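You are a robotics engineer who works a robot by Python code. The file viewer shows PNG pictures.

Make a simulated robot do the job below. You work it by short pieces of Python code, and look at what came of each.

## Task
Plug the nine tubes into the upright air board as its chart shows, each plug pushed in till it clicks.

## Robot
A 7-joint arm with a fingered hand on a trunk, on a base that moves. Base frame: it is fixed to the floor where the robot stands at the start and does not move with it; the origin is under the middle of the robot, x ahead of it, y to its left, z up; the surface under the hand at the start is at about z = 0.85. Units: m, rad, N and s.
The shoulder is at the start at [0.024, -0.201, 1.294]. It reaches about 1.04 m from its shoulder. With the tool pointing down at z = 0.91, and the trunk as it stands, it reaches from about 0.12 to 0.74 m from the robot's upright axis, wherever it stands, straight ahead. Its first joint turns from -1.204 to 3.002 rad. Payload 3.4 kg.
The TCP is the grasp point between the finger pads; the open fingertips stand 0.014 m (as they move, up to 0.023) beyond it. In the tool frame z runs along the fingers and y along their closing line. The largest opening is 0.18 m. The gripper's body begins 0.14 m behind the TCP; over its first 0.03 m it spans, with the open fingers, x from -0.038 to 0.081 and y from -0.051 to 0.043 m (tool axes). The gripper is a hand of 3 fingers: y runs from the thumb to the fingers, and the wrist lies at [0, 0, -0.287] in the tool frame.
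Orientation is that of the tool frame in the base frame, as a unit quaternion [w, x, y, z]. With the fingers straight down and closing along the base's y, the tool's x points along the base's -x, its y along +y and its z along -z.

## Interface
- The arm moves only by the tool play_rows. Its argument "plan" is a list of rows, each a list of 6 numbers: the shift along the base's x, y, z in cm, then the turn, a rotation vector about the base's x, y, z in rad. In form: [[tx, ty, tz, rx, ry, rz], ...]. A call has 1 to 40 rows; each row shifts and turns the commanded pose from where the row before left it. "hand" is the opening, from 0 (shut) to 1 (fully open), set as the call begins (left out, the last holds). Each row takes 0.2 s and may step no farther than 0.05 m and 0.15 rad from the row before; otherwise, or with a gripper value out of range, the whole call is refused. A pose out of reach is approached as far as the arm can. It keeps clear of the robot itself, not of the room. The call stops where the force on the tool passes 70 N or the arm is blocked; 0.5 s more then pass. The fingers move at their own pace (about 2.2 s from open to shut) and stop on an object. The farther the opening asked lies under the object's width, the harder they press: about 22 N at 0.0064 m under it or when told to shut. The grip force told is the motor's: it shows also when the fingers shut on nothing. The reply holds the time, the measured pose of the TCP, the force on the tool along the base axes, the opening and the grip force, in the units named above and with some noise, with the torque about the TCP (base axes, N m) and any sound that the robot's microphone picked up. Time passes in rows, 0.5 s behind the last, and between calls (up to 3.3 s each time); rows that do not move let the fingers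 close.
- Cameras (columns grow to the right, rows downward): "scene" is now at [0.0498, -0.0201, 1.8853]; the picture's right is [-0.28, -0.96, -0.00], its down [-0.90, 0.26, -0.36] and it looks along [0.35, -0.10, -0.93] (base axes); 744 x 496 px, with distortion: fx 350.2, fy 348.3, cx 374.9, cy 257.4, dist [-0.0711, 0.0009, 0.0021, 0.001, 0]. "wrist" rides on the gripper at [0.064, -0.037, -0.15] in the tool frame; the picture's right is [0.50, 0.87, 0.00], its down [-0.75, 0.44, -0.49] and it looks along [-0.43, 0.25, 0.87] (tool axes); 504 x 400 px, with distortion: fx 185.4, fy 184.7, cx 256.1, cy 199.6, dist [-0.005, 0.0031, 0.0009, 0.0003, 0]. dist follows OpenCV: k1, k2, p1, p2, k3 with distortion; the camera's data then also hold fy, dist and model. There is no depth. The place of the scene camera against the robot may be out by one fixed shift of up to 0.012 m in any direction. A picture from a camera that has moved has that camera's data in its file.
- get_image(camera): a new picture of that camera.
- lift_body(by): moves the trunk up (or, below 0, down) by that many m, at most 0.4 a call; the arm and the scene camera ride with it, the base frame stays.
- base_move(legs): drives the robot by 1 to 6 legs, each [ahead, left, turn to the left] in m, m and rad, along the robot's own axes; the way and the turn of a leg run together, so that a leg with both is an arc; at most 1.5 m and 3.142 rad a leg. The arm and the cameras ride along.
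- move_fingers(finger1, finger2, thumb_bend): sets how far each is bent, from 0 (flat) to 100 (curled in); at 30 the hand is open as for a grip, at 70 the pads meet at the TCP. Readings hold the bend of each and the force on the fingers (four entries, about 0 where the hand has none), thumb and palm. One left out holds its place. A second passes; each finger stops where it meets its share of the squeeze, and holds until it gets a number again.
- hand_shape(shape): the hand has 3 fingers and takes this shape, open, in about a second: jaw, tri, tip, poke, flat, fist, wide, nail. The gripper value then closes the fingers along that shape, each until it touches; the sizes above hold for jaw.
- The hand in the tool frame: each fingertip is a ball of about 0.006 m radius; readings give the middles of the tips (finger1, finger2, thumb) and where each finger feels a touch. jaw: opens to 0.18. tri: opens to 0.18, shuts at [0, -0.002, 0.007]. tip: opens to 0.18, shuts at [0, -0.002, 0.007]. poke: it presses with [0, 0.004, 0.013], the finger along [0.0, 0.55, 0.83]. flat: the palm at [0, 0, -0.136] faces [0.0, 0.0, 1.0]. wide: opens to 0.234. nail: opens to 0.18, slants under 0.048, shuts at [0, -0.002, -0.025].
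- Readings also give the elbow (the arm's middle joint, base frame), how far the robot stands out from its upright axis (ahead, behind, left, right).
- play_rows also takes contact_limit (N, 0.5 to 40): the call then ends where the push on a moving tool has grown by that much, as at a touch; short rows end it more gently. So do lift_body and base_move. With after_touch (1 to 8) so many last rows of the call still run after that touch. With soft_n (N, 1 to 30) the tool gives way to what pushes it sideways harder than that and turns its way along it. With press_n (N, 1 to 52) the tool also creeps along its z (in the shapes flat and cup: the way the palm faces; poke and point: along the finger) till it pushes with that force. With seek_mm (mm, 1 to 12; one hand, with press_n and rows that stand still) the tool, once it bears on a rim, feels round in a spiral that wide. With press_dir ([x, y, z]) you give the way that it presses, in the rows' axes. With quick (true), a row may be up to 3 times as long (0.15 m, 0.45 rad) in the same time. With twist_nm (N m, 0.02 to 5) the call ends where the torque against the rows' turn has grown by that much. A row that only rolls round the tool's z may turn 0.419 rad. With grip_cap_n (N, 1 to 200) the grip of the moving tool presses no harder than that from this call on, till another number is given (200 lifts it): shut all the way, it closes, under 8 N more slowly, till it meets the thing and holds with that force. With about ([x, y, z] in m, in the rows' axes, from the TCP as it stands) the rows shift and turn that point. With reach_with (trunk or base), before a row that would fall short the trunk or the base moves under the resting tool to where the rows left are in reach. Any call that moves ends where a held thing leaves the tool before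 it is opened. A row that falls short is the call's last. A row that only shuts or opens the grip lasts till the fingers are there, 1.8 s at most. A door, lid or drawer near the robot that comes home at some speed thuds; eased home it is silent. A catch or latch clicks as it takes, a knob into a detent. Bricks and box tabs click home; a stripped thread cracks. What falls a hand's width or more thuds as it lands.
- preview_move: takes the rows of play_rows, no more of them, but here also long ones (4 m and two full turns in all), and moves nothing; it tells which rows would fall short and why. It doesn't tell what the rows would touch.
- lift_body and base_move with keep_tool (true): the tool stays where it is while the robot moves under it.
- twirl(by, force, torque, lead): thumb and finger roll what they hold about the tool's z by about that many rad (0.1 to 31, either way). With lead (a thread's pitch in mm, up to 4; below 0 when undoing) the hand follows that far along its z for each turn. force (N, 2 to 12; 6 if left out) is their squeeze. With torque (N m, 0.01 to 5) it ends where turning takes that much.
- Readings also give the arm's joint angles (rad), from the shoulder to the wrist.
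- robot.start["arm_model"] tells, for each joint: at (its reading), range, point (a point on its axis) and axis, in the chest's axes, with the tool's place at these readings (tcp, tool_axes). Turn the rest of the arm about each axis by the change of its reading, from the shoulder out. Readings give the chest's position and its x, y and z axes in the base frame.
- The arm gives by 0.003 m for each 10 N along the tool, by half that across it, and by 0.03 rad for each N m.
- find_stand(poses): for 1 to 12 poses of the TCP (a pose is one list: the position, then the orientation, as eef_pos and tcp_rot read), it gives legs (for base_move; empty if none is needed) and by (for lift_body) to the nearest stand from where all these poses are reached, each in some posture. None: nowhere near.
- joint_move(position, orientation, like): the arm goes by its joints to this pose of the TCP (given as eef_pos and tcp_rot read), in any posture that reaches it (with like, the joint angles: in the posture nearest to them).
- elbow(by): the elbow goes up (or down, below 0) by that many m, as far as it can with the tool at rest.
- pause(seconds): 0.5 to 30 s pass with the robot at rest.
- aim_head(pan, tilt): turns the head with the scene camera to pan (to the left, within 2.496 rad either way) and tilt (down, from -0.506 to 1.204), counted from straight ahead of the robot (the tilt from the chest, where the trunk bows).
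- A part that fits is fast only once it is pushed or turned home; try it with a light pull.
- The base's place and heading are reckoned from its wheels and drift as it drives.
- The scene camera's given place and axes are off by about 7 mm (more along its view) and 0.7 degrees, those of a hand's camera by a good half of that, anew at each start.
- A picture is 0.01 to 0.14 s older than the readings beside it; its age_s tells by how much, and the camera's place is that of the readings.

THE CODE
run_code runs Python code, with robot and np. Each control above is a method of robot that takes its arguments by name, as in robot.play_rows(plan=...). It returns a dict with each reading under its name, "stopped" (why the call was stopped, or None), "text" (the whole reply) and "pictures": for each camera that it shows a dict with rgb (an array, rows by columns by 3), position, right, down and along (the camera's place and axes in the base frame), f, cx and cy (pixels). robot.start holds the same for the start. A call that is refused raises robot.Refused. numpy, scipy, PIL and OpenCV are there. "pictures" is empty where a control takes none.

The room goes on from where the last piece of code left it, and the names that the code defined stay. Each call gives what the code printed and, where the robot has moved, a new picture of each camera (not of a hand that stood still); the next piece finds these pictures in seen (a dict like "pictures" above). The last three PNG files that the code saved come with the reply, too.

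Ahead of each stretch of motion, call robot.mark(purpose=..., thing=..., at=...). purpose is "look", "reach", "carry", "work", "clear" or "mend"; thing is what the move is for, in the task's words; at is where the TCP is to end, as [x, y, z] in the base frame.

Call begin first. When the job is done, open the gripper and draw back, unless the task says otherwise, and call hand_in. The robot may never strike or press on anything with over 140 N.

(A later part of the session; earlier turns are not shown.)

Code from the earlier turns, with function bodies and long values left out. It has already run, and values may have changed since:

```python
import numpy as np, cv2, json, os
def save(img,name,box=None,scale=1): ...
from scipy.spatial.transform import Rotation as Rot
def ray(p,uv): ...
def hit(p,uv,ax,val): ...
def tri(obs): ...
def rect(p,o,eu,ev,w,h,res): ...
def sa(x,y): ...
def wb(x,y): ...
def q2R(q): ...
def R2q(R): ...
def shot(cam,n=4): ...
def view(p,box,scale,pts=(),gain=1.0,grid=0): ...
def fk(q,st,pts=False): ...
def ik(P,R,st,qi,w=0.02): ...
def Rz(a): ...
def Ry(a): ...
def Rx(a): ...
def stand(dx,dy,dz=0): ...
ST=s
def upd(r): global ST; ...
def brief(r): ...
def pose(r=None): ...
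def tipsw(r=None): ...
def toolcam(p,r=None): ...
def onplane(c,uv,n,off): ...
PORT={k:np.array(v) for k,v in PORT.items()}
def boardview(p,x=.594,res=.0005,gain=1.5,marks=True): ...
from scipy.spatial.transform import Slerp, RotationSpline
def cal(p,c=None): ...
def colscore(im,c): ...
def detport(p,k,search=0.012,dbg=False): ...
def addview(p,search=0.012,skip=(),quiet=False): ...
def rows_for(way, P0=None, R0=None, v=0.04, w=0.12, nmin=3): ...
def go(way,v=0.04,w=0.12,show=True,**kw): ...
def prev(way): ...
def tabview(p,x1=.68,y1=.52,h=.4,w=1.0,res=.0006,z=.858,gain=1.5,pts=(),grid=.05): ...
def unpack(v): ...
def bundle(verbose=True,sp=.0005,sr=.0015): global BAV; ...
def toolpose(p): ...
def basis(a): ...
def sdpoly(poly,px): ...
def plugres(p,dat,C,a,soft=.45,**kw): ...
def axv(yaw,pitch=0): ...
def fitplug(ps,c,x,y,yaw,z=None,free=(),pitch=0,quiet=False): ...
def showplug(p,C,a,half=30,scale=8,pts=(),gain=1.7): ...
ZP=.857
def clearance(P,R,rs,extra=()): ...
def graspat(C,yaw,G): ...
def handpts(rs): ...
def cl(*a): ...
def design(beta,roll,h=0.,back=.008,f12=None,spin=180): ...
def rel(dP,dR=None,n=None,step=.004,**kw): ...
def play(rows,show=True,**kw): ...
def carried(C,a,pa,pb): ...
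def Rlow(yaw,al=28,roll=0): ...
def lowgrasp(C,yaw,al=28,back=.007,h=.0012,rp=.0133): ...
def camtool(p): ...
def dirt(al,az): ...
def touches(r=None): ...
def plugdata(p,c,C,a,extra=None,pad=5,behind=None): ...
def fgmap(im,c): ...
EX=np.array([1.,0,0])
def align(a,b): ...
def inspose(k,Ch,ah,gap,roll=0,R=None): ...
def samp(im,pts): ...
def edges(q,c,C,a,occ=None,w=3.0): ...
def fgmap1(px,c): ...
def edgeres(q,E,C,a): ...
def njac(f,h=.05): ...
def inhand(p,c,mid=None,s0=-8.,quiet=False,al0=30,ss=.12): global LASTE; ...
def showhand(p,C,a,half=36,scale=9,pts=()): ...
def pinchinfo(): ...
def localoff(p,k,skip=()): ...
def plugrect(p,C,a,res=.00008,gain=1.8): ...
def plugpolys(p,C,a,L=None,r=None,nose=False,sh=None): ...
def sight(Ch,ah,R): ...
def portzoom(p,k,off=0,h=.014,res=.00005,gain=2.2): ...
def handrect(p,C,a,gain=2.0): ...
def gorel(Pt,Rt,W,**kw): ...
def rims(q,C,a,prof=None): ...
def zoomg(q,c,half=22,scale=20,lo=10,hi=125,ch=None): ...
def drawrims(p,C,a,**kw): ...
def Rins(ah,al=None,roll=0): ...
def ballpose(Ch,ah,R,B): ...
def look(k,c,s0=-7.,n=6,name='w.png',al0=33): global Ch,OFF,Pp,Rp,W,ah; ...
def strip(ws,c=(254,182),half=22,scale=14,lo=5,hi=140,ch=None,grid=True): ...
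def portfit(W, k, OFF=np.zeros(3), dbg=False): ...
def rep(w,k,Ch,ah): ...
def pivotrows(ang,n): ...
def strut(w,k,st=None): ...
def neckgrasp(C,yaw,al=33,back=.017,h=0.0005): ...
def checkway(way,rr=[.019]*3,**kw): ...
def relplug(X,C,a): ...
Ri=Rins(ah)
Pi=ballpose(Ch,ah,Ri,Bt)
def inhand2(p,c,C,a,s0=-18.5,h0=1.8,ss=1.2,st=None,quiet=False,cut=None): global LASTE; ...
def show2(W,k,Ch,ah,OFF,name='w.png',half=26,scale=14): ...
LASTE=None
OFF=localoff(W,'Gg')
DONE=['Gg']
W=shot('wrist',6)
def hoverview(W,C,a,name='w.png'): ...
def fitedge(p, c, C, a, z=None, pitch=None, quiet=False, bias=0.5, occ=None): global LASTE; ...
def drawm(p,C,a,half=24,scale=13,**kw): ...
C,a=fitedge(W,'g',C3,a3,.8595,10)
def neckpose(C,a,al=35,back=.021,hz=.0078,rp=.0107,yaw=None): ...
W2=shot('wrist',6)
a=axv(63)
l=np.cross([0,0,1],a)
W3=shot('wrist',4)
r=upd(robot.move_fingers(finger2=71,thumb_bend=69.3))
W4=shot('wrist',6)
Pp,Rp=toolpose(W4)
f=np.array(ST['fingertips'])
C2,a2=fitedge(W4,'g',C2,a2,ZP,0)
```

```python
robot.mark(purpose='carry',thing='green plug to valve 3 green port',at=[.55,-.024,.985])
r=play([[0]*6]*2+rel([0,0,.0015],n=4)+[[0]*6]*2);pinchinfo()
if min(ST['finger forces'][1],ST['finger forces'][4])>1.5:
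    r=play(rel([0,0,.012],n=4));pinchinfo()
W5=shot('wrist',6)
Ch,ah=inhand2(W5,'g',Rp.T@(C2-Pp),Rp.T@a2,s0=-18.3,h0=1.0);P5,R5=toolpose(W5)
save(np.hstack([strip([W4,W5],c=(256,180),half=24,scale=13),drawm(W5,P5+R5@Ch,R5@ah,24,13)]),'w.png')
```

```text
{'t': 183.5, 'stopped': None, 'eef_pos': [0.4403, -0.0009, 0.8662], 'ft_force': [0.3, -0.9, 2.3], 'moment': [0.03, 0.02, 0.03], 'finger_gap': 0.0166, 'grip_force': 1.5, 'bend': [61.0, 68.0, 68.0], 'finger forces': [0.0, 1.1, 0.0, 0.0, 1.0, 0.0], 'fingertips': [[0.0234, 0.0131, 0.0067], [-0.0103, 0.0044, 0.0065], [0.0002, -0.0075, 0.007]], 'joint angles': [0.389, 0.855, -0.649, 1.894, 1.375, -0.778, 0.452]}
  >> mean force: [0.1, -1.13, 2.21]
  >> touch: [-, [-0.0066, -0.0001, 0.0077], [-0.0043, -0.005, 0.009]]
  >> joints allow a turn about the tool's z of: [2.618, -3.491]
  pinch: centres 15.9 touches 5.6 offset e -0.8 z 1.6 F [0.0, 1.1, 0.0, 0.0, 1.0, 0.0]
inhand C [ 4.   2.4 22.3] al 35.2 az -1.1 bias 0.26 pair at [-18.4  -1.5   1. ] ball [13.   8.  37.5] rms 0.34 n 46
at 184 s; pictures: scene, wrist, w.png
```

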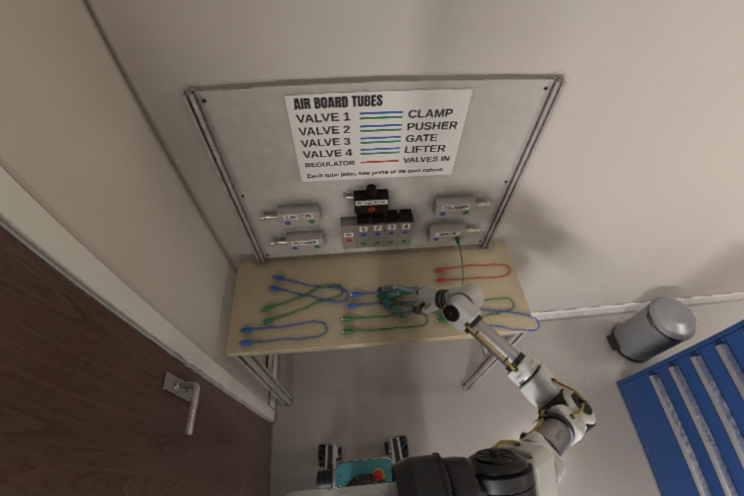

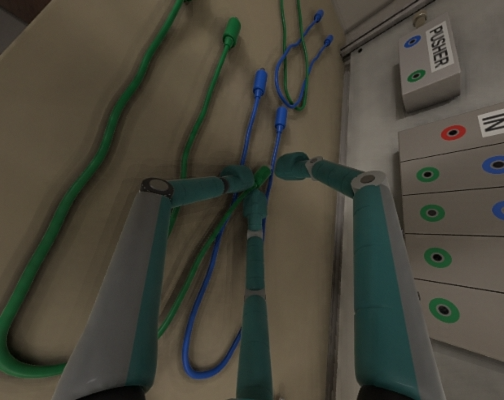

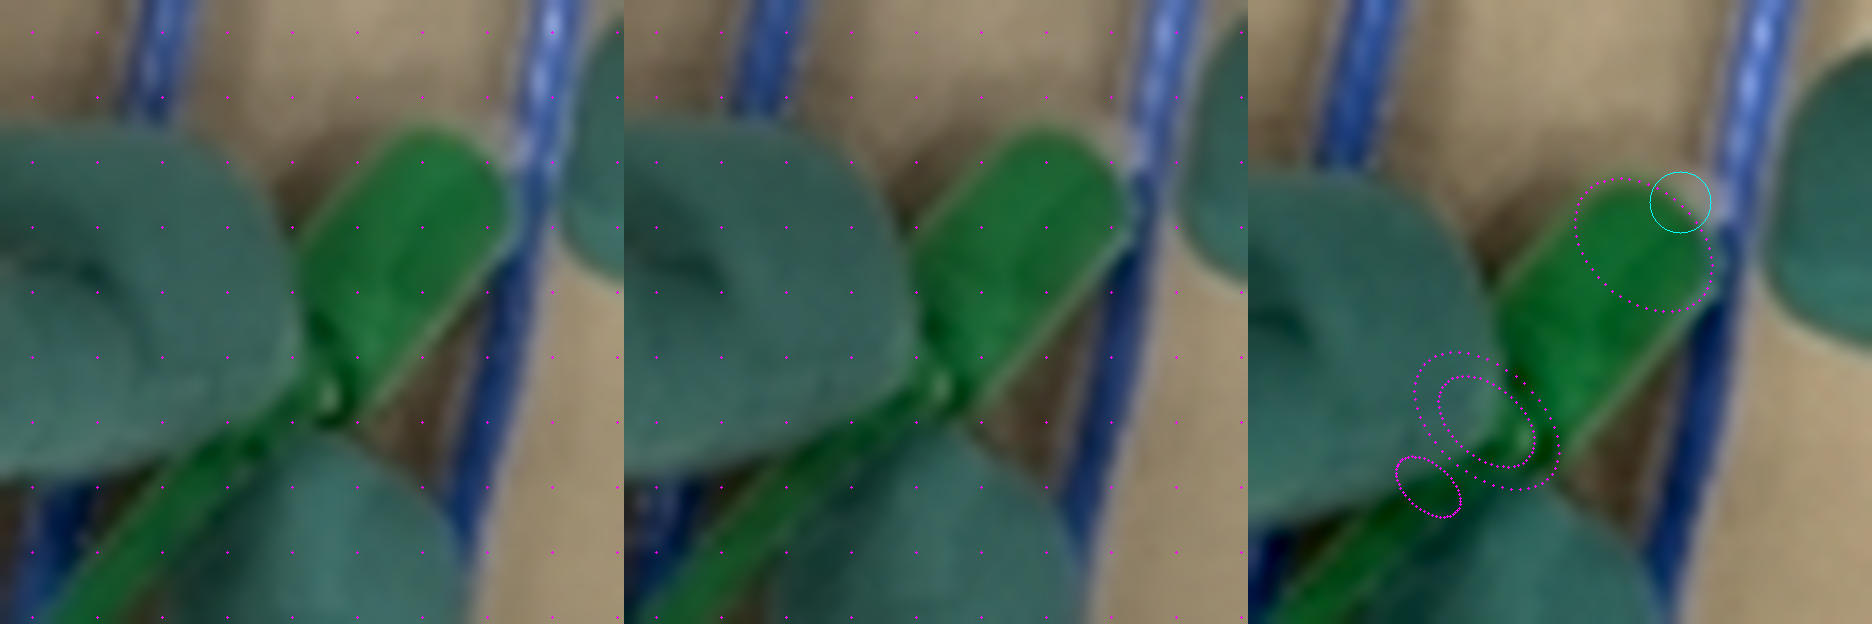

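```python
r=upd(robot.move_fingers(finger2=72,thumb_bend=70));brief(r);pinchinfo()
if min(ST['finger forces'][1],ST['finger forces'][4])>1.5:
    r=play(rel([0,0,.002],n=2)+rel([0,0,.012],n=3));pinchinfo()
W5=shot('wrist',6)
Ch,ah=inhand2(W5,'g',Ch,ah,s0=-18.3,h0=1.0);P5,R5=toolpose(W5)
save(np.hstack([strip([W4,W5],c=(256,180),half=24,scale=13),drawm(W5,P5+R5@Ch,R5@ah,24,13)]),'w.png')
```

```text
{'t': 184.5, 'stopped': None, 'eef_pos': [0.4404, -0.0008, 0.8663], 'ft_force': [-0.9, 0.8, 1.8], 'moment': [0.01, 0.02, -0.04], 'finger_gap': 0.016, 'grip_force': 2.3, 'bend': [61.0, 69.0, 70.0], 'finger forces': [0.0, 2.1, 0.0, 0.0, 1.9, 0.0], 'fingertips': [[0.0234, 0.0131, 0.0067], [-0.005, 0.0058, 0.0072], [0.0007, -0.0076, 0.0076]], 'joint angles': [0.391, 0.855, -0.648, 1.892, 1.379, -0.78, 0.452]}
  >> mean force: [-0.51, -0.63, 2.33]
  >> touch: [-, [-0.0049, 0.0024, 0.0094], [-0.003, -0.004, 0.0091]]
  pinch: centres 14.6 touches 6.7 offset e -1.5 z 1.9 F [0.0, 2.1, 0.0, 0.0, 1.9, 0.0]
{'t': 185.9, 'stopped': None, 'eef_pos': [0.4405, -0.0007, 0.8795], 'ft_force': [-1.5, 0.2, 0.7], 'moment': [-0.05, -0.01, 0.03], 'finger_gap': 0.016, 'grip_force': 1.9, 'bend': [61.0, 69.0, 70.0], 'finger forces': [0.1, 2.1, 0.1, 0.1, 2.0, 0.1], 'fingertips': [[0.0234, 0.0131, 0.0067], [-0.005, 0.0058, 0.0072], [0.0007, -0.0076, 0.0076]], 'joint angles': [0.398, 0.867, -0.641, 1.916, 1.374, -0.791, 0.478]}
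  >> touch: [-, [-0.0056, 0.0007, 0.009], [-0.003, -0.0031, 0.0083]]
  >> joints allow a turn about the tool's z of: [2.618, -3.491]
  pinch: centres 14.6 touches 4.7 offset e -2.0 z 1.2 F [0.1, 2.1, 0.1, 0.1, 2.0, 0.1]
inhand C [ 5.4  2.9 23.8] al 30.3 az -2.6 bias 0.53 pair at [-18.4  -1.3   0.9] ball [13.1  8.3 39.8] rms 0.28 n 48
at 186 s; pictures: scene, wrist, w.png
```

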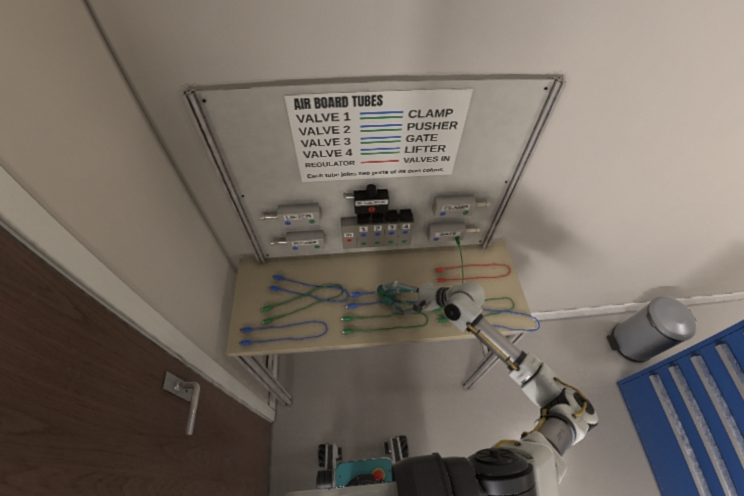

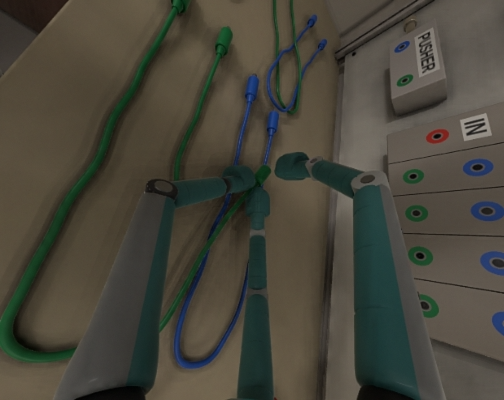

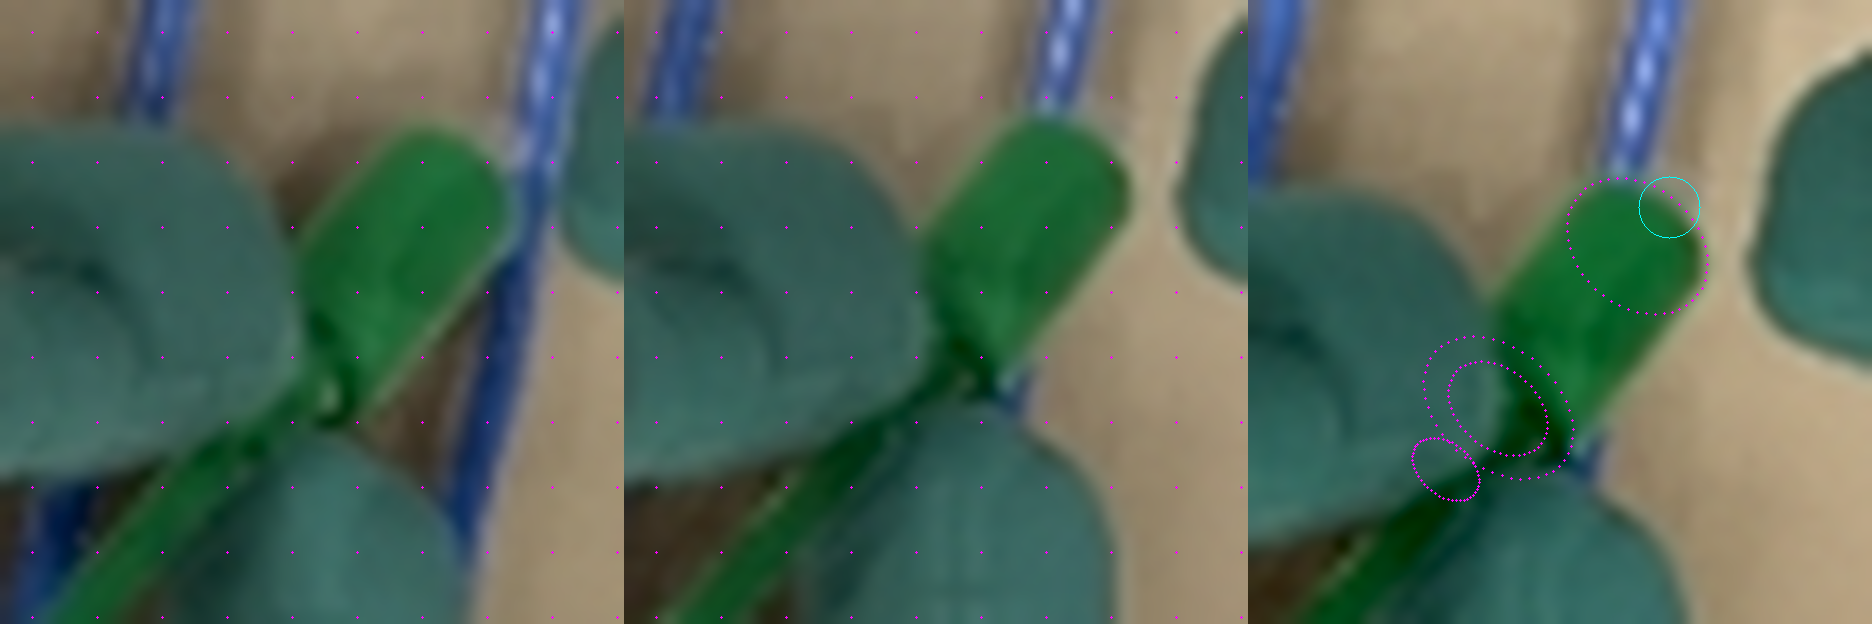

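```python
def carry(k,c,via=None,low=.006,dist=.016,v=.022,w=.1,run=True):
    global Ri,Pi
    Ri=Rins(ah);sv=sight(Ch,ah,Ri)
    Bt=PORT[k]-.001*EX-dist*sv+[-.004,0,-low]
    Pi=ballpose(Ch,ah,Ri,Bt);P,R=pose()
    sl=Slerp([0,1],Rot.from_matrix([R,Ri]))
    if via is None:
        Pm=P+(Pi-P)*[.45,.45,.62];Pm[0]=min(Pm[0],Pi[0]-.015);via=[(Pm,.55)]
    way=[(np.array(p),sl(t).as_matrix()) for p,t in via]+[(Pi,Ri)]
    Pf=ballpose(Ch,ah,Ri,PORT[k]);print('to',Pi.round(4),'clear at hole',cl(Pf,Ri,[.027,.009,.009]))
    checkway(way,[.027,.009,.009],v=v,w=w)
    if run:
        robot.mark(purpose='carry',thing='plug to port '+NAME[k],at=Pi.round(3).tolist())
        go(way,v=v,w=w);pinchinfo();look2(k,c)
NAME={k:{'L':'LIFTER','P':'PUSHER','C':'CLAMP','G':'GATE','I':'VALVES IN','R':'REGULATOR'}.get(k[0],'VALVE '+k[0])+' '+{'g':'green','b':'blue','r':'red'}[k[1]] for k in PORT}
def look2(k,c,fit=True):
    global W,Ch,ah,OFF,LASTE,ERR
    W=shot('wrist',6)
    if fit: Ch,ah=inhand2(W,c,Ch,ah,s0=-18.5,h0=1.5)
    else: LASTE=None
    OFF=localoff(W,k,skip=DONE);o2=portfit(W,k,OFF,True);print('off',(OFF*1e3).round(1),None if o2 is None else (o2*1e3).round(1))
    if o2 is not None and np.linalg.norm(o2-OFF)<.0015: OFF=(OFF+o2)/2
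    ERR=show2(W,k,Ch,ah,OFF)
carry('3g','g')
```

```text
to [ 0.5307 -0.0208  0.9847] clear at hole valves 14.7 #0
13 ['valves 136.5 #6', 'valves 130.7 #4', 'valves 121.5 #1', 'valves 111.3 #0', 'valves 101.3 #0', 'valves 92.0 #0', 'valves 83.1 #0', 'valves 73.6 #0', 'valves 63.5 #0', 'valves 52.8 #0', 'valves 42.0 #0', 'valves 35.0 #0', 'valves 32.1 #0']
every row is in reach
fingertips at the last pose, as now bent (base frame): [[0.55, -0.02, 1.004], [0.536, -0.029, 0.98], [0.536, -0.015, 0.978]]
{'t': 189.0, 'stopped': None, 'eef_pos': [0.5316, -0.0206, 0.9845], 'ft_force': [-0.1, -0.6, -0.3], 'moment': [0.02, -0.01, -0.02], 'finger_gap': 0.016, 'grip_force': 1.8, 'bend': [61.0, 69.0, 70.0], 'finger forces': [0.0, 1.9, 0.1, 0.0, 1.8, 0.0], 'fingertips': [[0.0234, 0.0131, 0.0067], [-0.0054, 0.0051, 0.0068], [0.0007, -0.0076, 0.0076]], 'joint angles': [0.309, 0.283, -0.534, 2.012, -0.152, -1.227, 1.642]}
  >> touch: [-, [-0.0057, 0.0017, 0.0093], [-0.0031, -0.004, 0.0105]]
  >> joints allow a turn about the tool's z of: [2.094, -6.283]
  err mm [ 0.9  0.2 -0.2] deg [-0.39  0.21 -0.17]
  pinch: centres 14.1 touches 6.4 offset e -1.7 z 2.7 F [0.0, 1.9, 0.1, 0.0, 1.8, 0.0]
inhand C [ 6.4  2.6 23.2] al 35.1 az 2.4 bias 0.68 pair at [-18.6  -0.2   1.4] ball [16.   7.3 38.3] rms 0.12 n 45
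    Gb [ 0.  -0.9  0.5]    1b [ 0.  -0.3  0.1]    1g [ 0.  -0.5 -0.6]    2b [ 0.  -0.1  0.1]    2g [ 0.  -0.2 -0.1]    3b [0.  0.2 0.4]    4g [ 0.  -0.2  0.1]
portfit n 20 r 9.31 rms 0.14
off [ 0.  -0.2  0. ] [ 0.  -0.3 -0.1]
ball-port [-16.8   7.6   5.6] plug yaw 5.0 pitch 4.5
at 189 s; pictures: scene, wrist, w.png
```

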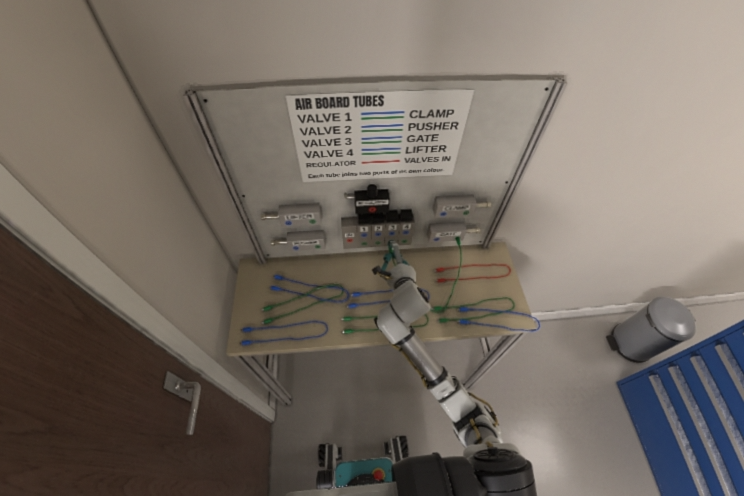

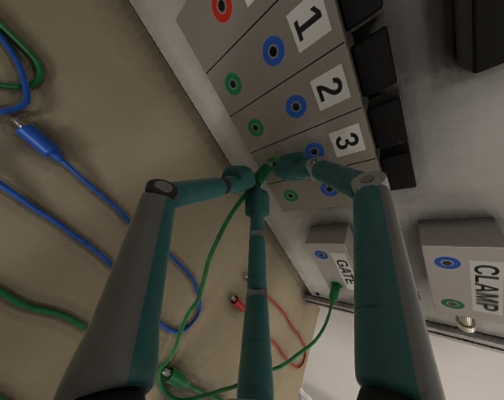

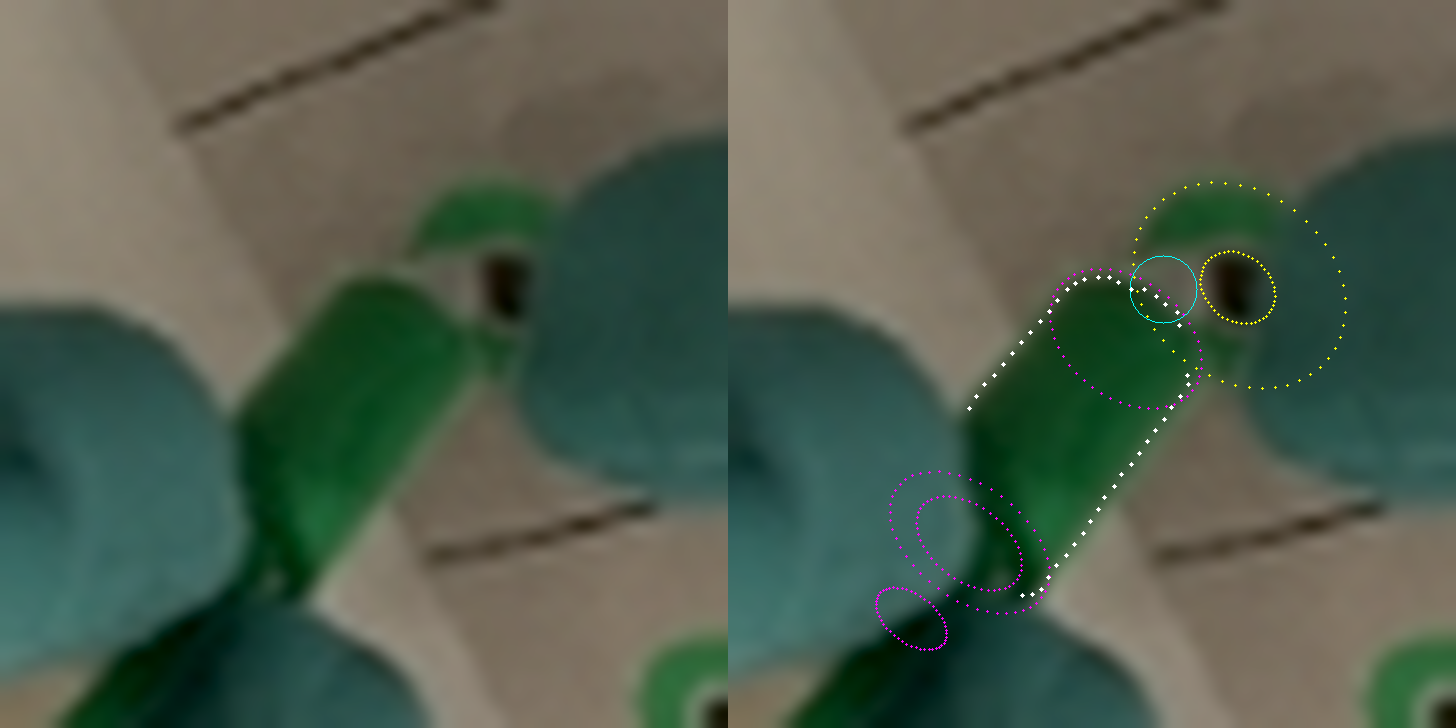

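```python
def approach(k,c,dist=.0035,n=4):
    global Rp,Pp
    Pp,Rp=toolpose(W);Rt=align(Rp@ah,EX)@Rp;sv=sight(Ch,ah,Rt)
    Pt=ballpose(Ch,ah,Rt,PORT[k]+OFF-.0015*EX-dist*sv)
    robot.mark(purpose='work',thing='plug into port '+NAME[k],at=(Pt+.011*EX).round(3).tolist())
    play(rel(Pt-Pp,Rot.from_matrix(Rt@Rp.T).as_rotvec(),n=n));pinchinfo()
    look2(k,c,fit=False)
W0=W;approach('3g','g')
save(strip([W0,W],c=(258,178),scale=16),'s.png')
```

```text
{'t': 190.4, 'stopped': None, 'eef_pos': [0.5432, -0.0252, 0.9851], 'ft_force': [-0.2, 0.1, -0.8], 'moment': [-0.01, -0.01, 0.0], 'finger_gap': 0.016, 'grip_force': 1.6, 'bend': [61.0, 69.0, 70.0], 'finger forces': [0.0, 1.7, 0.0, 0.1, 1.8, 0.0], 'fingertips': [[0.0234, 0.0131, 0.0067], [-0.0054, 0.0051, 0.0068], [0.0007, -0.0076, 0.0076]], 'joint angles': [0.384, 0.22, -0.534, 1.948, -0.169, -1.351, 1.669]}
  >> touch: [-, [-0.0056, 0.0007, 0.0092], [-0.0034, -0.0038, 0.0103]]
  >> joints allow a turn about the tool's z of: [1.92, -6.283]
  pinch: centres 14.1 touches 5.1 offset e -2.0 z 2.5 F [0.0, 1.7, 0.0, 0.1, 1.8, 0.0]
    1b [ 0.  -0.2  0.7]    1g [ 0.  -0.4  0.4]    2b [0.  0.4 0.8]    2g [0.  0.3 0.9]    3b [0.  1.2 1. ]    4g [0.  1.  1.2]
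portfit n 32 r 9.30 rms 0.18
off [0.  0.4 0.8] [0.  0.4 1.1]
ball-port [-3.8 -0.1  2.3] plug yaw 0.1 pitch 0.5
at 190 s; pictures: scene, wrist, w.png, s.png
```

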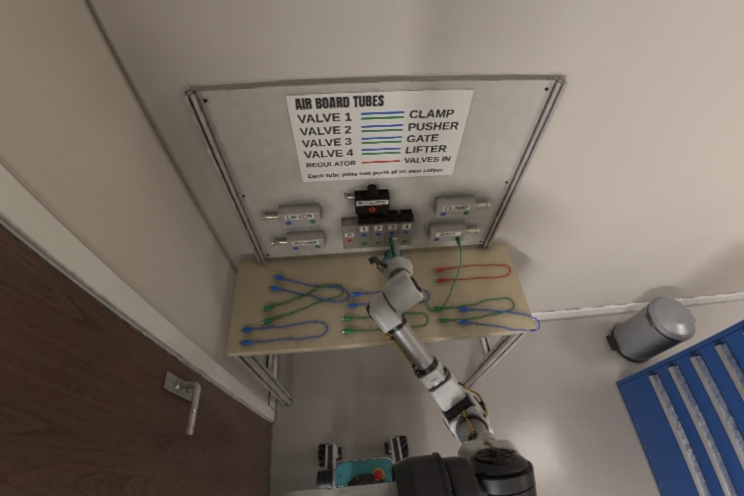

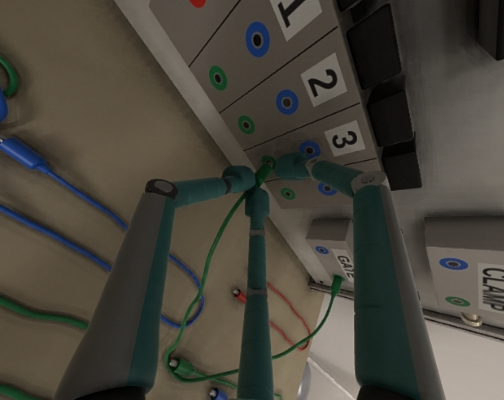

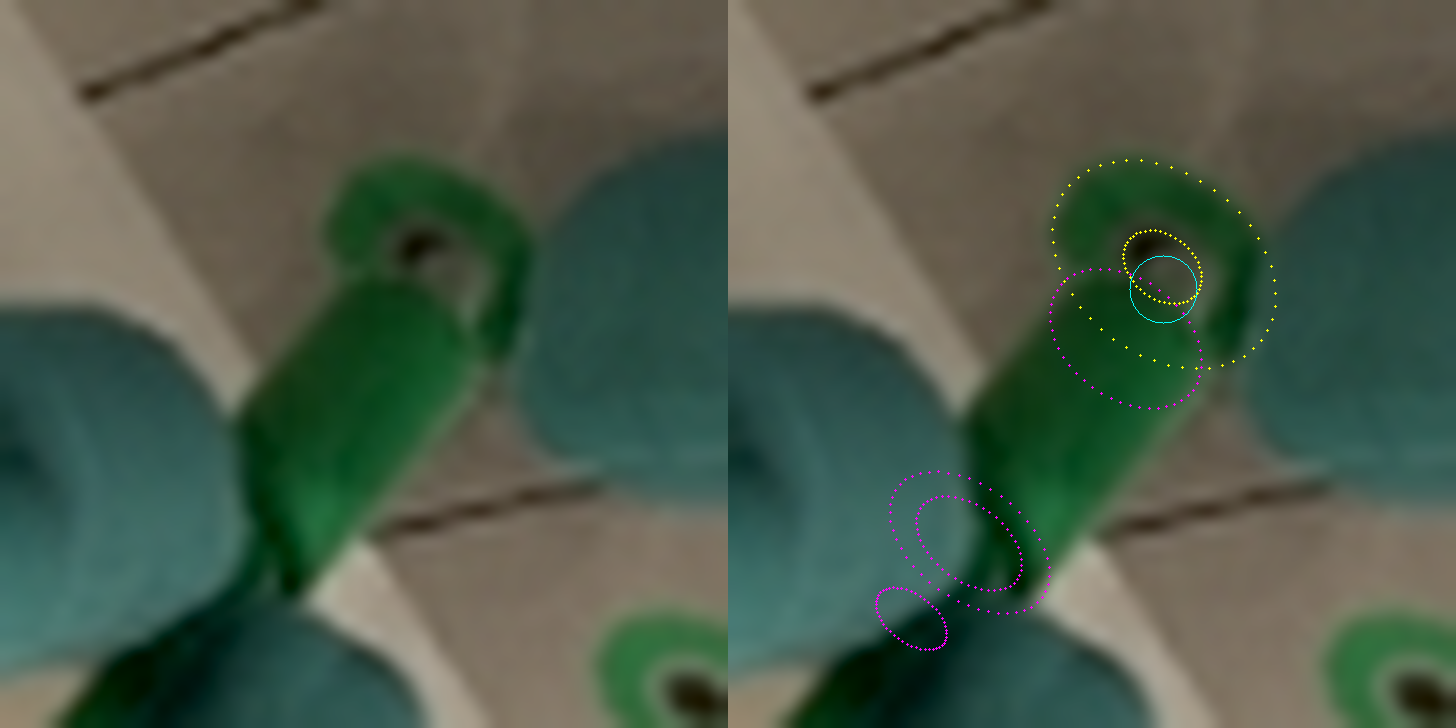

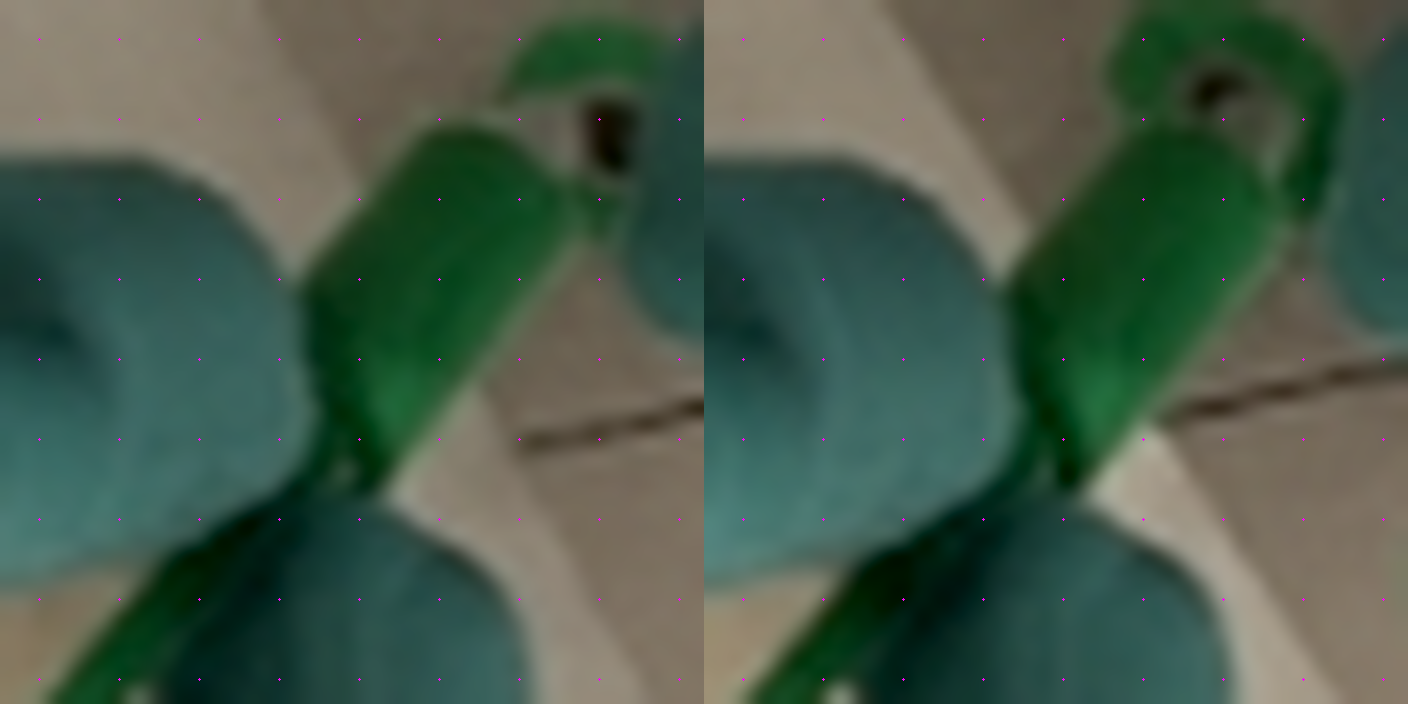

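```python
W0=W
r=play(rel([.0022,.0005,-.0027],n=2)+rel([.0032,0,0],n=3)+[[0]*6]*2);pinchinfo()
look2('3g','g',fit=False);strut(W,'3g')
save(strip([W0,W],c=(258,178),scale=16),'s.png')
```

```text
{'t': 192.0, 'stopped': 'stopped in row 7: the held thing left the tool; the commanded pose is now the measured one', 'eef_pos': [0.5495, -0.0246, 0.9823], 'ft_force': [-0.5, -0.5, -0.3], 'moment': [0.0, 0.01, -0.02], 'finger_gap': 0.0162, 'grip_force': 0.0, 'bend': [61.0, 71.0, 70.0], 'finger forces': [0.1, 0.0, 0.0, 0.0, 0.0, 0.0], 'fingertips': [[0.0234, 0.0131, 0.0067], [-0.0035, 0.0022, 0.0047], [0.0007, -0.0076, 0.0076]], 'joint angles': [0.387, 0.218, -0.534, 1.929, -0.169, -1.337, 1.667]}
  >> mean force: [0.33, 0.04, 0.07]
  >> joints allow a turn about the tool's z of: [1.92, -6.283]
  >> heard: thud
  >> stopped in row 7: the held thing left the tool; the commanded pose is now the measured one
no pinch
    1b [ 0.   0.7 -2. ]    1g [ 0.   0.6 -2.7]    2b [ 0.   0.8 -2.1]    2g [ 0.   0.8 -2.4]    4g [ 0.   0.5 -2.4]
portfit n 50 r 9.35 rms 0.16
off [ 0.   0.7 -2.3] [ 0.   0.6 -2.1]
ball-port [-0.7  0.5  0.1] plug yaw -0.0 pitch 0.4
    1b [ 0.   0.7 -2. ]    1g [ 0.   0.6 -2.7]    2b [ 0.   0.8 -2.1]    2g [ 0.   0.8 -2.4]    4g [ 0.   0.5 -2.4]
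portfit n 50 r 9.35 rms 0.16
off [ 0.   0.7 -2.3] [ 0.   0.6 -2.1] port - pinch [38.5 -2.  -1.9] hand alpha 34.7 pinch axis [ 0.19  0.95 -0.25]
at 192 s; pictures: scene, wrist, w.png, s.png
```

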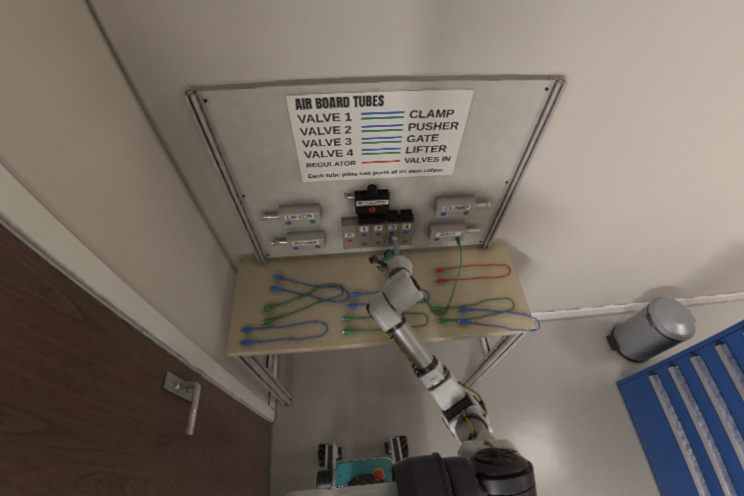

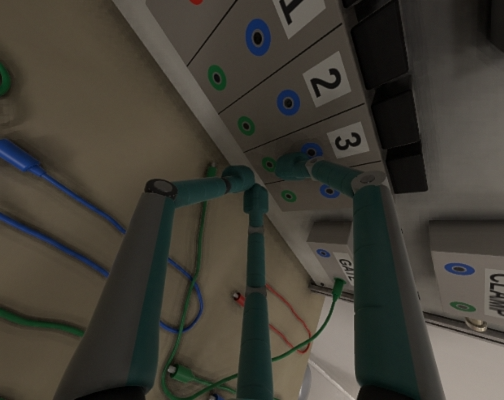

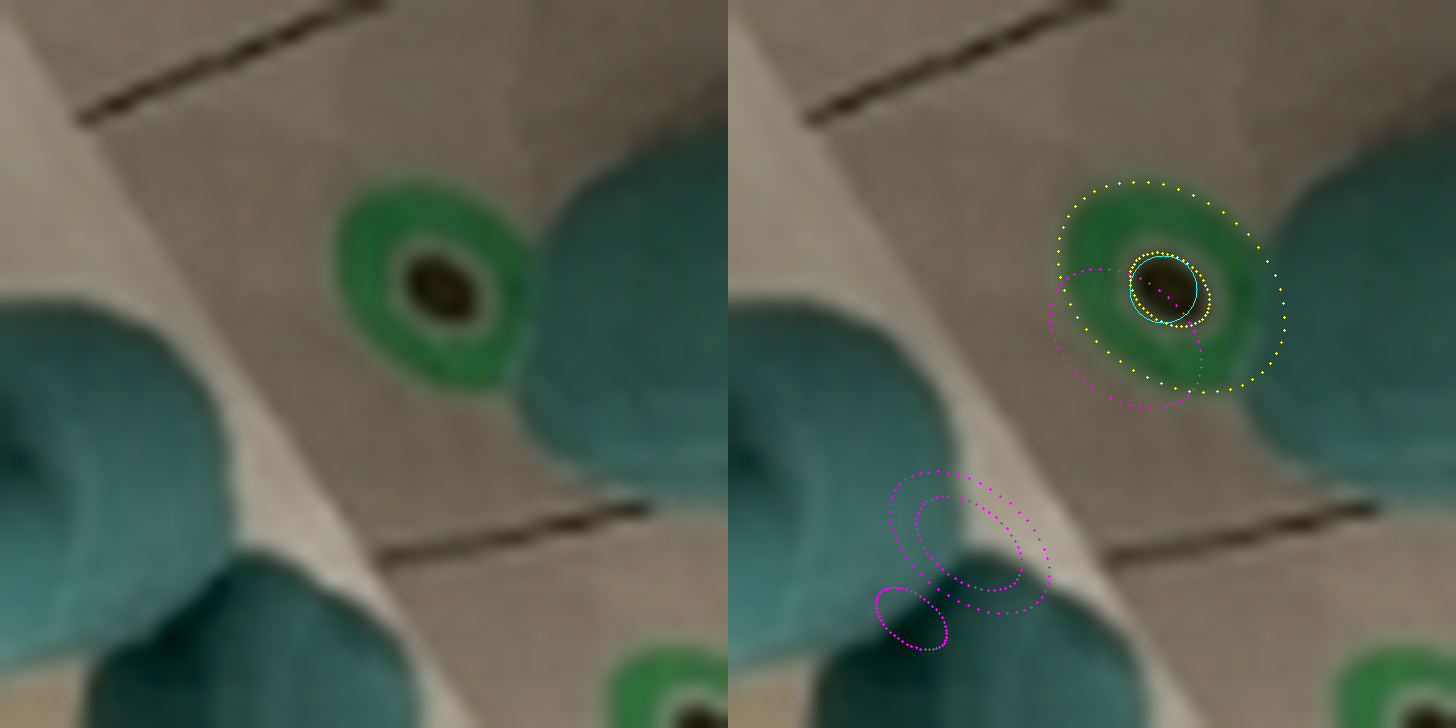

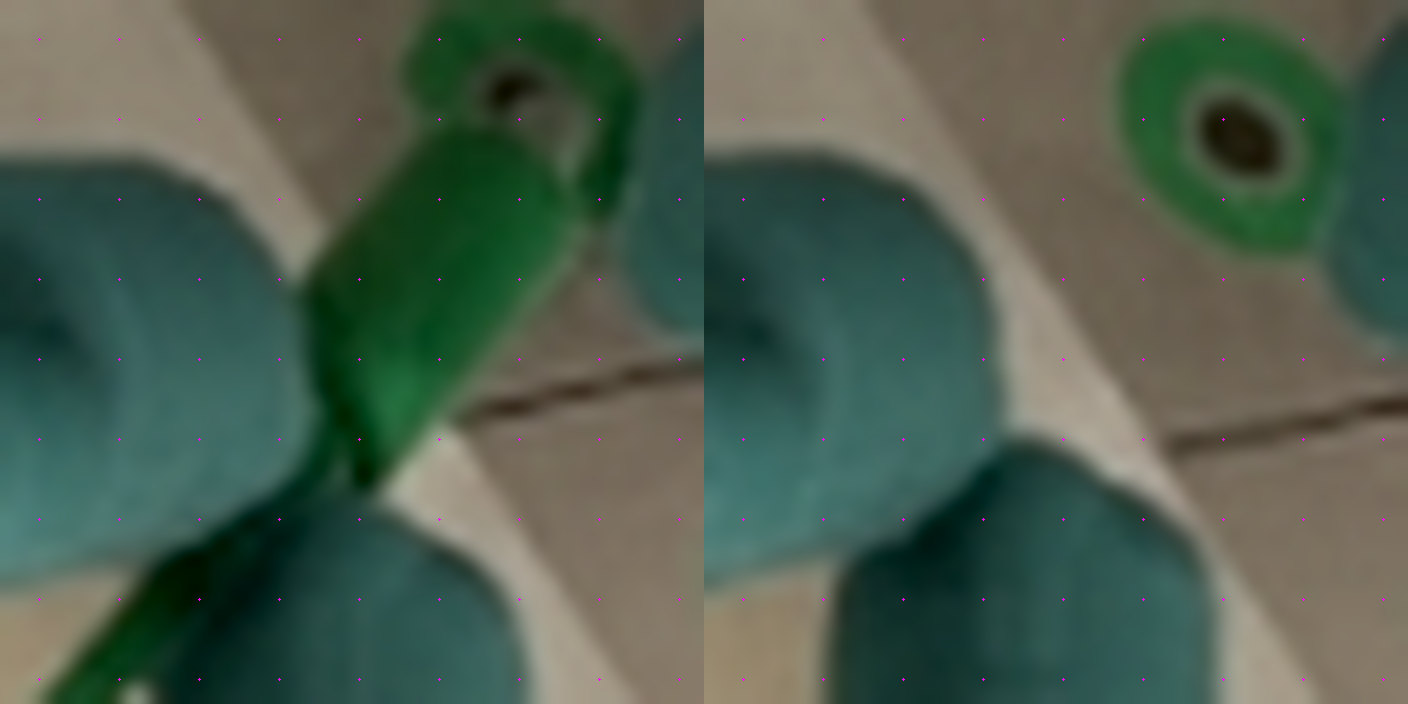

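```python
S=shot('scene',6)
save(np.vstack([tabview(cal(W),x1=.64,y1=.12,h=.16,w=.3,res=.0004,grid=.02),tabview(cal(S),x1=.64,y1=.12,h=.16,w=.3,res=.0004,grid=.02)]),'t.png')
```

```text
at 192 s; pictures: t.png
```

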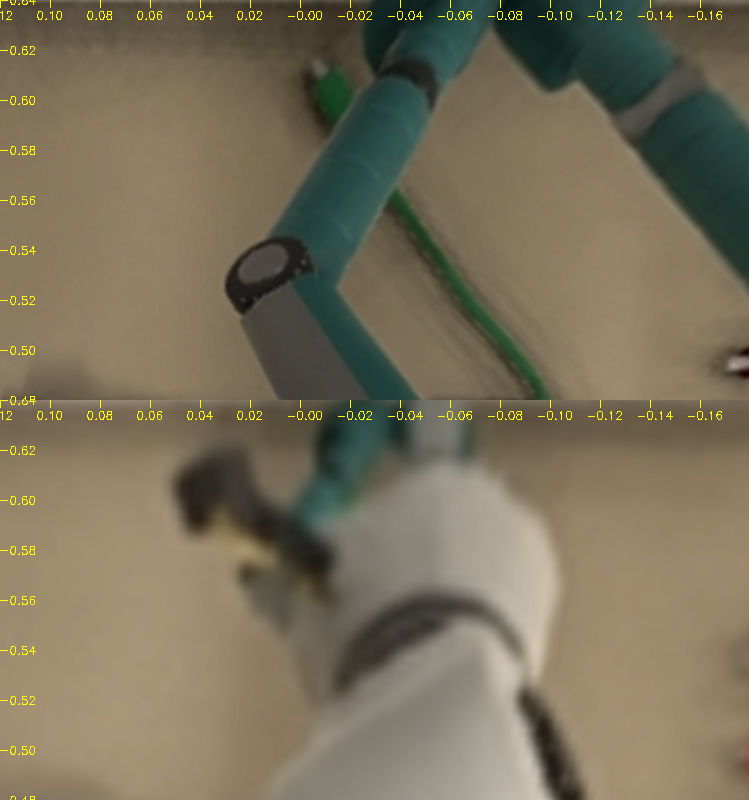

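```python
C=np.array([.598,-.0148,ZP]);a=axv(28)
C,a=fitplug([W],'g',C[0],C[1],28);yaw=28;a=axv(yaw)
Pg,Rg=neckpose(C,a,35,.023,.0078)
P0,R0=pose();P1=Pg+[0,0,.011]
Pm=np.array([.548,-.03,.92]);Rm=Slerp([0,1],Rot.from_matrix([R0,Rg]))(.6).as_matrix()
RR=[.026,.011,.011]
checkway([(Pm,Rm),(P1,Rg)],RR,v=.025,w=.1);print(cl(Pg+.006*a,Rg,RR))
```

```text
plug {'x': 596.8, 'y': -17.0, 'yaw': 31.0} rms 0.202 212
8 ['valves 12.8 #0', 'valves 13.5 #0', 'valves 14.0 #0', 'valves 16.8 #0', 'valves 21.1 #4', 'valves 17.5 #8', 'valves 13.1 #9', 'valves 11.2 #10']
every row is in reach
fingertips at the last pose, as now bent (base frame): [[0.591, -0.018, 0.895], [0.577, -0.03, 0.873], [0.574, -0.021, 0.869]]
valves 10.8 #11
at 192 s; pictures: scene, wrist
```

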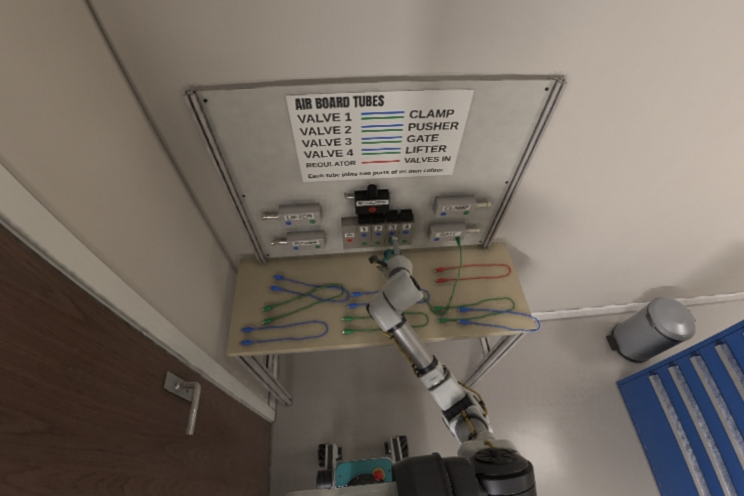

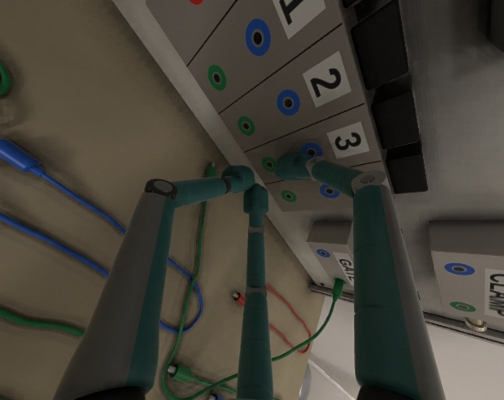

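```python
robot.mark(purpose='mend',thing='green tube plug that slipped',at=Pg.round(3).tolist())
r=upd(robot.move_fingers(finger1=60,finger2=68,thumb_bend=68))
go([(Pm,Rm),(P1,Rg)],v=.025,w=.1,grip_cap_n=8)
def measure(c,C,a,z=None,pitch=0,name='w.png'):
    global W,Pp,Rp
    W=shot('wrist',6);Pp,Rp=toolpose(W);f=np.array(ST['fingertips'])
    C,a=fitplug([W],c,C[0],C[1],np.rad2deg(np.arctan2(a[1],a[0])),z=z,pitch=pitch)
    C,a=fitedge(W,c,C,a,z,pitch)
    print('tips rel. plug',relplug(Pp+f@Rp.T,C,a).tolist())
    save(np.hstack([drawm(W,C,a,26,12),tabview(cal(W),x1=C[0]+.05,y1=C[1]+.05,h=.1,w=.1,res=.00016,z=.8535,grid=.01,pts=Pp+f@Rp.T)[:624]]),name)
    return C,a
C,a=measure('g',C,a)
```

```text
{'t': 195.0, 'stopped': None, 'eef_pos': [0.574, -0.0284, 0.8766], 'ft_force': [-0.1, -0.7, 0.2], 'moment': [0.01, -0.03, 0.04], 'finger_gap': 0.0205, 'grip_force': 0.1, 'bend': [60.0, 68.0, 68.0], 'finger forces': [0.0, 0.0, 0.0, 0.0, 0.1, 0.0], 'fingertips': [[0.0251, 0.0134, 0.0063], [-0.0091, 0.0044, 0.0074], [0.0005, -0.0115, 0.0064]], 'joint angles': [0.394, 0.522, -0.565, 1.735, 0.531, -0.813, 1.182]}
  >> joints allow a turn about the tool's z of: [2.793, -6.283]
  err mm [-0.1  0.7 -0.9] deg [ 0.08 -0.02 -0.1 ]
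plug {'x': 598.3, 'y': -18.4, 'yaw': 28.6} rms 0.084 380
edgefit [598.87 -18.1   29.9    0.19] z 857.0 pitch 0 rms 0.22 n 38
tips rel. plug [[-4.5, 3.7, 38.2], [-23.4, -4.8, 9.5], [-23.3, 13.8, 10.4]]
at 195 s; pictures: scene, wrist, w.png
```

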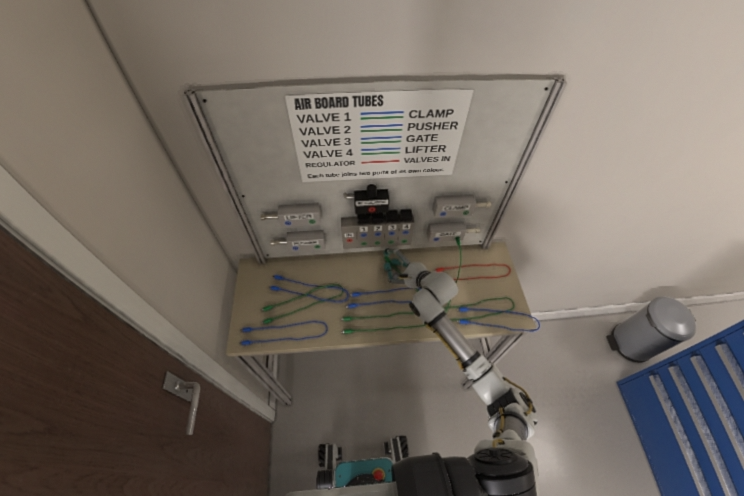

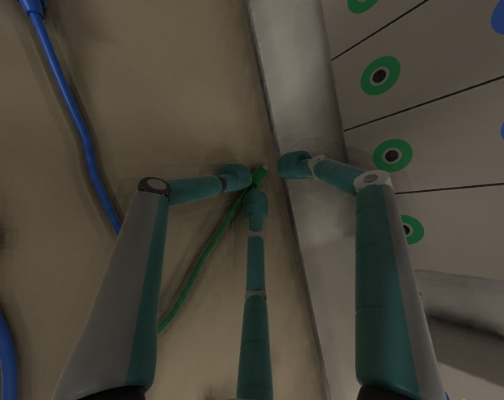

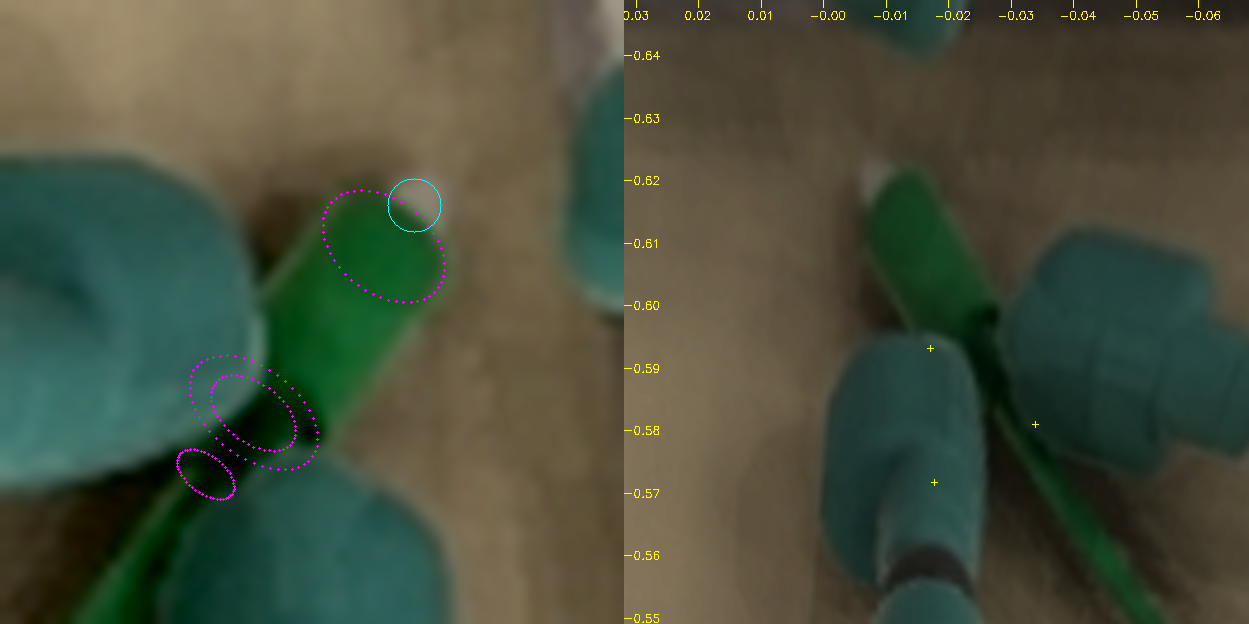

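```python
def descend(C,a,s=-.023,lat=-.001,h=.0015,al=35):
    f=np.array(ST['fingertips']);mid=(f[1]+f[2])/2;l=np.cross([0,0,1],a);l/=np.linalg.norm(l)
    yaw=np.rad2deg(np.arctan2(a[1],a[0]));R=Rlow(yaw,al);N=C+s*a+lat*l;N[2]=ZP+h
    Pt=N-R@mid;dP=Pt-Pp;dR=Rot.from_matrix(R@Rp.T).as_rotvec()
    up=min(.006,-dP[2]*.65)
    rows=rel(dP+[0,0,up],dR,n=max(2,int(np.linalg.norm(dP+[0,0,up])/.004+1)))+rel([0,0,-up],n=2)
    return play(rows,show=False)
descend(C,a);print(ST['finger forces'],ST['ft_force'])
r=play(rel(.006*a,n=5),press_n=1.5,press_dir=[0,0,-1])
C,a=measure('g',C,a)
```

```text
[0.0, 0.0, 0.0, 0.0, 0.1, 0.0] [0.0, -0.2, 0.0]
{'t': 197.8, 'stopped': None, 'eef_pos': [0.5804, -0.0302, 0.8663], 'ft_force': [0.8, -0.6, 2.5], 'moment': [0.03, 0.02, -0.03], 'finger_gap': 0.0207, 'grip_force': 0.5, 'bend': [60.0, 68.0, 69.0], 'finger forces': [0.0, 0.2, 0.1, 0.0, 1.5, 0.0], 'fingertips': [[0.0251, 0.0134, 0.0063], [-0.0091, 0.0044, 0.0074], [0.0, -0.0101, 0.0087]], 'joint angles': [0.424, 0.536, -0.588, 1.684, 0.604, -0.778, 1.114]}
  >> touch: [-, -, [-0.004, -0.0111, 0.0144]]
  >> joints allow a turn about the tool's z of: [2.967, -6.283]
plug {'x': 595.8, 'y': -16.2, 'yaw': 29.5} rms 0.1 483
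edgefit [596.18 -15.86  30.52   0.18] z 857.0 pitch 0 rms 0.30 n 47
tips rel. plug [[1.7, -0.9, 26.7], [-17.2, -10.1, -1.8], [-15.6, 7.0, -2.0]]
at 198 s; pictures: scene, wrist, w.png
```

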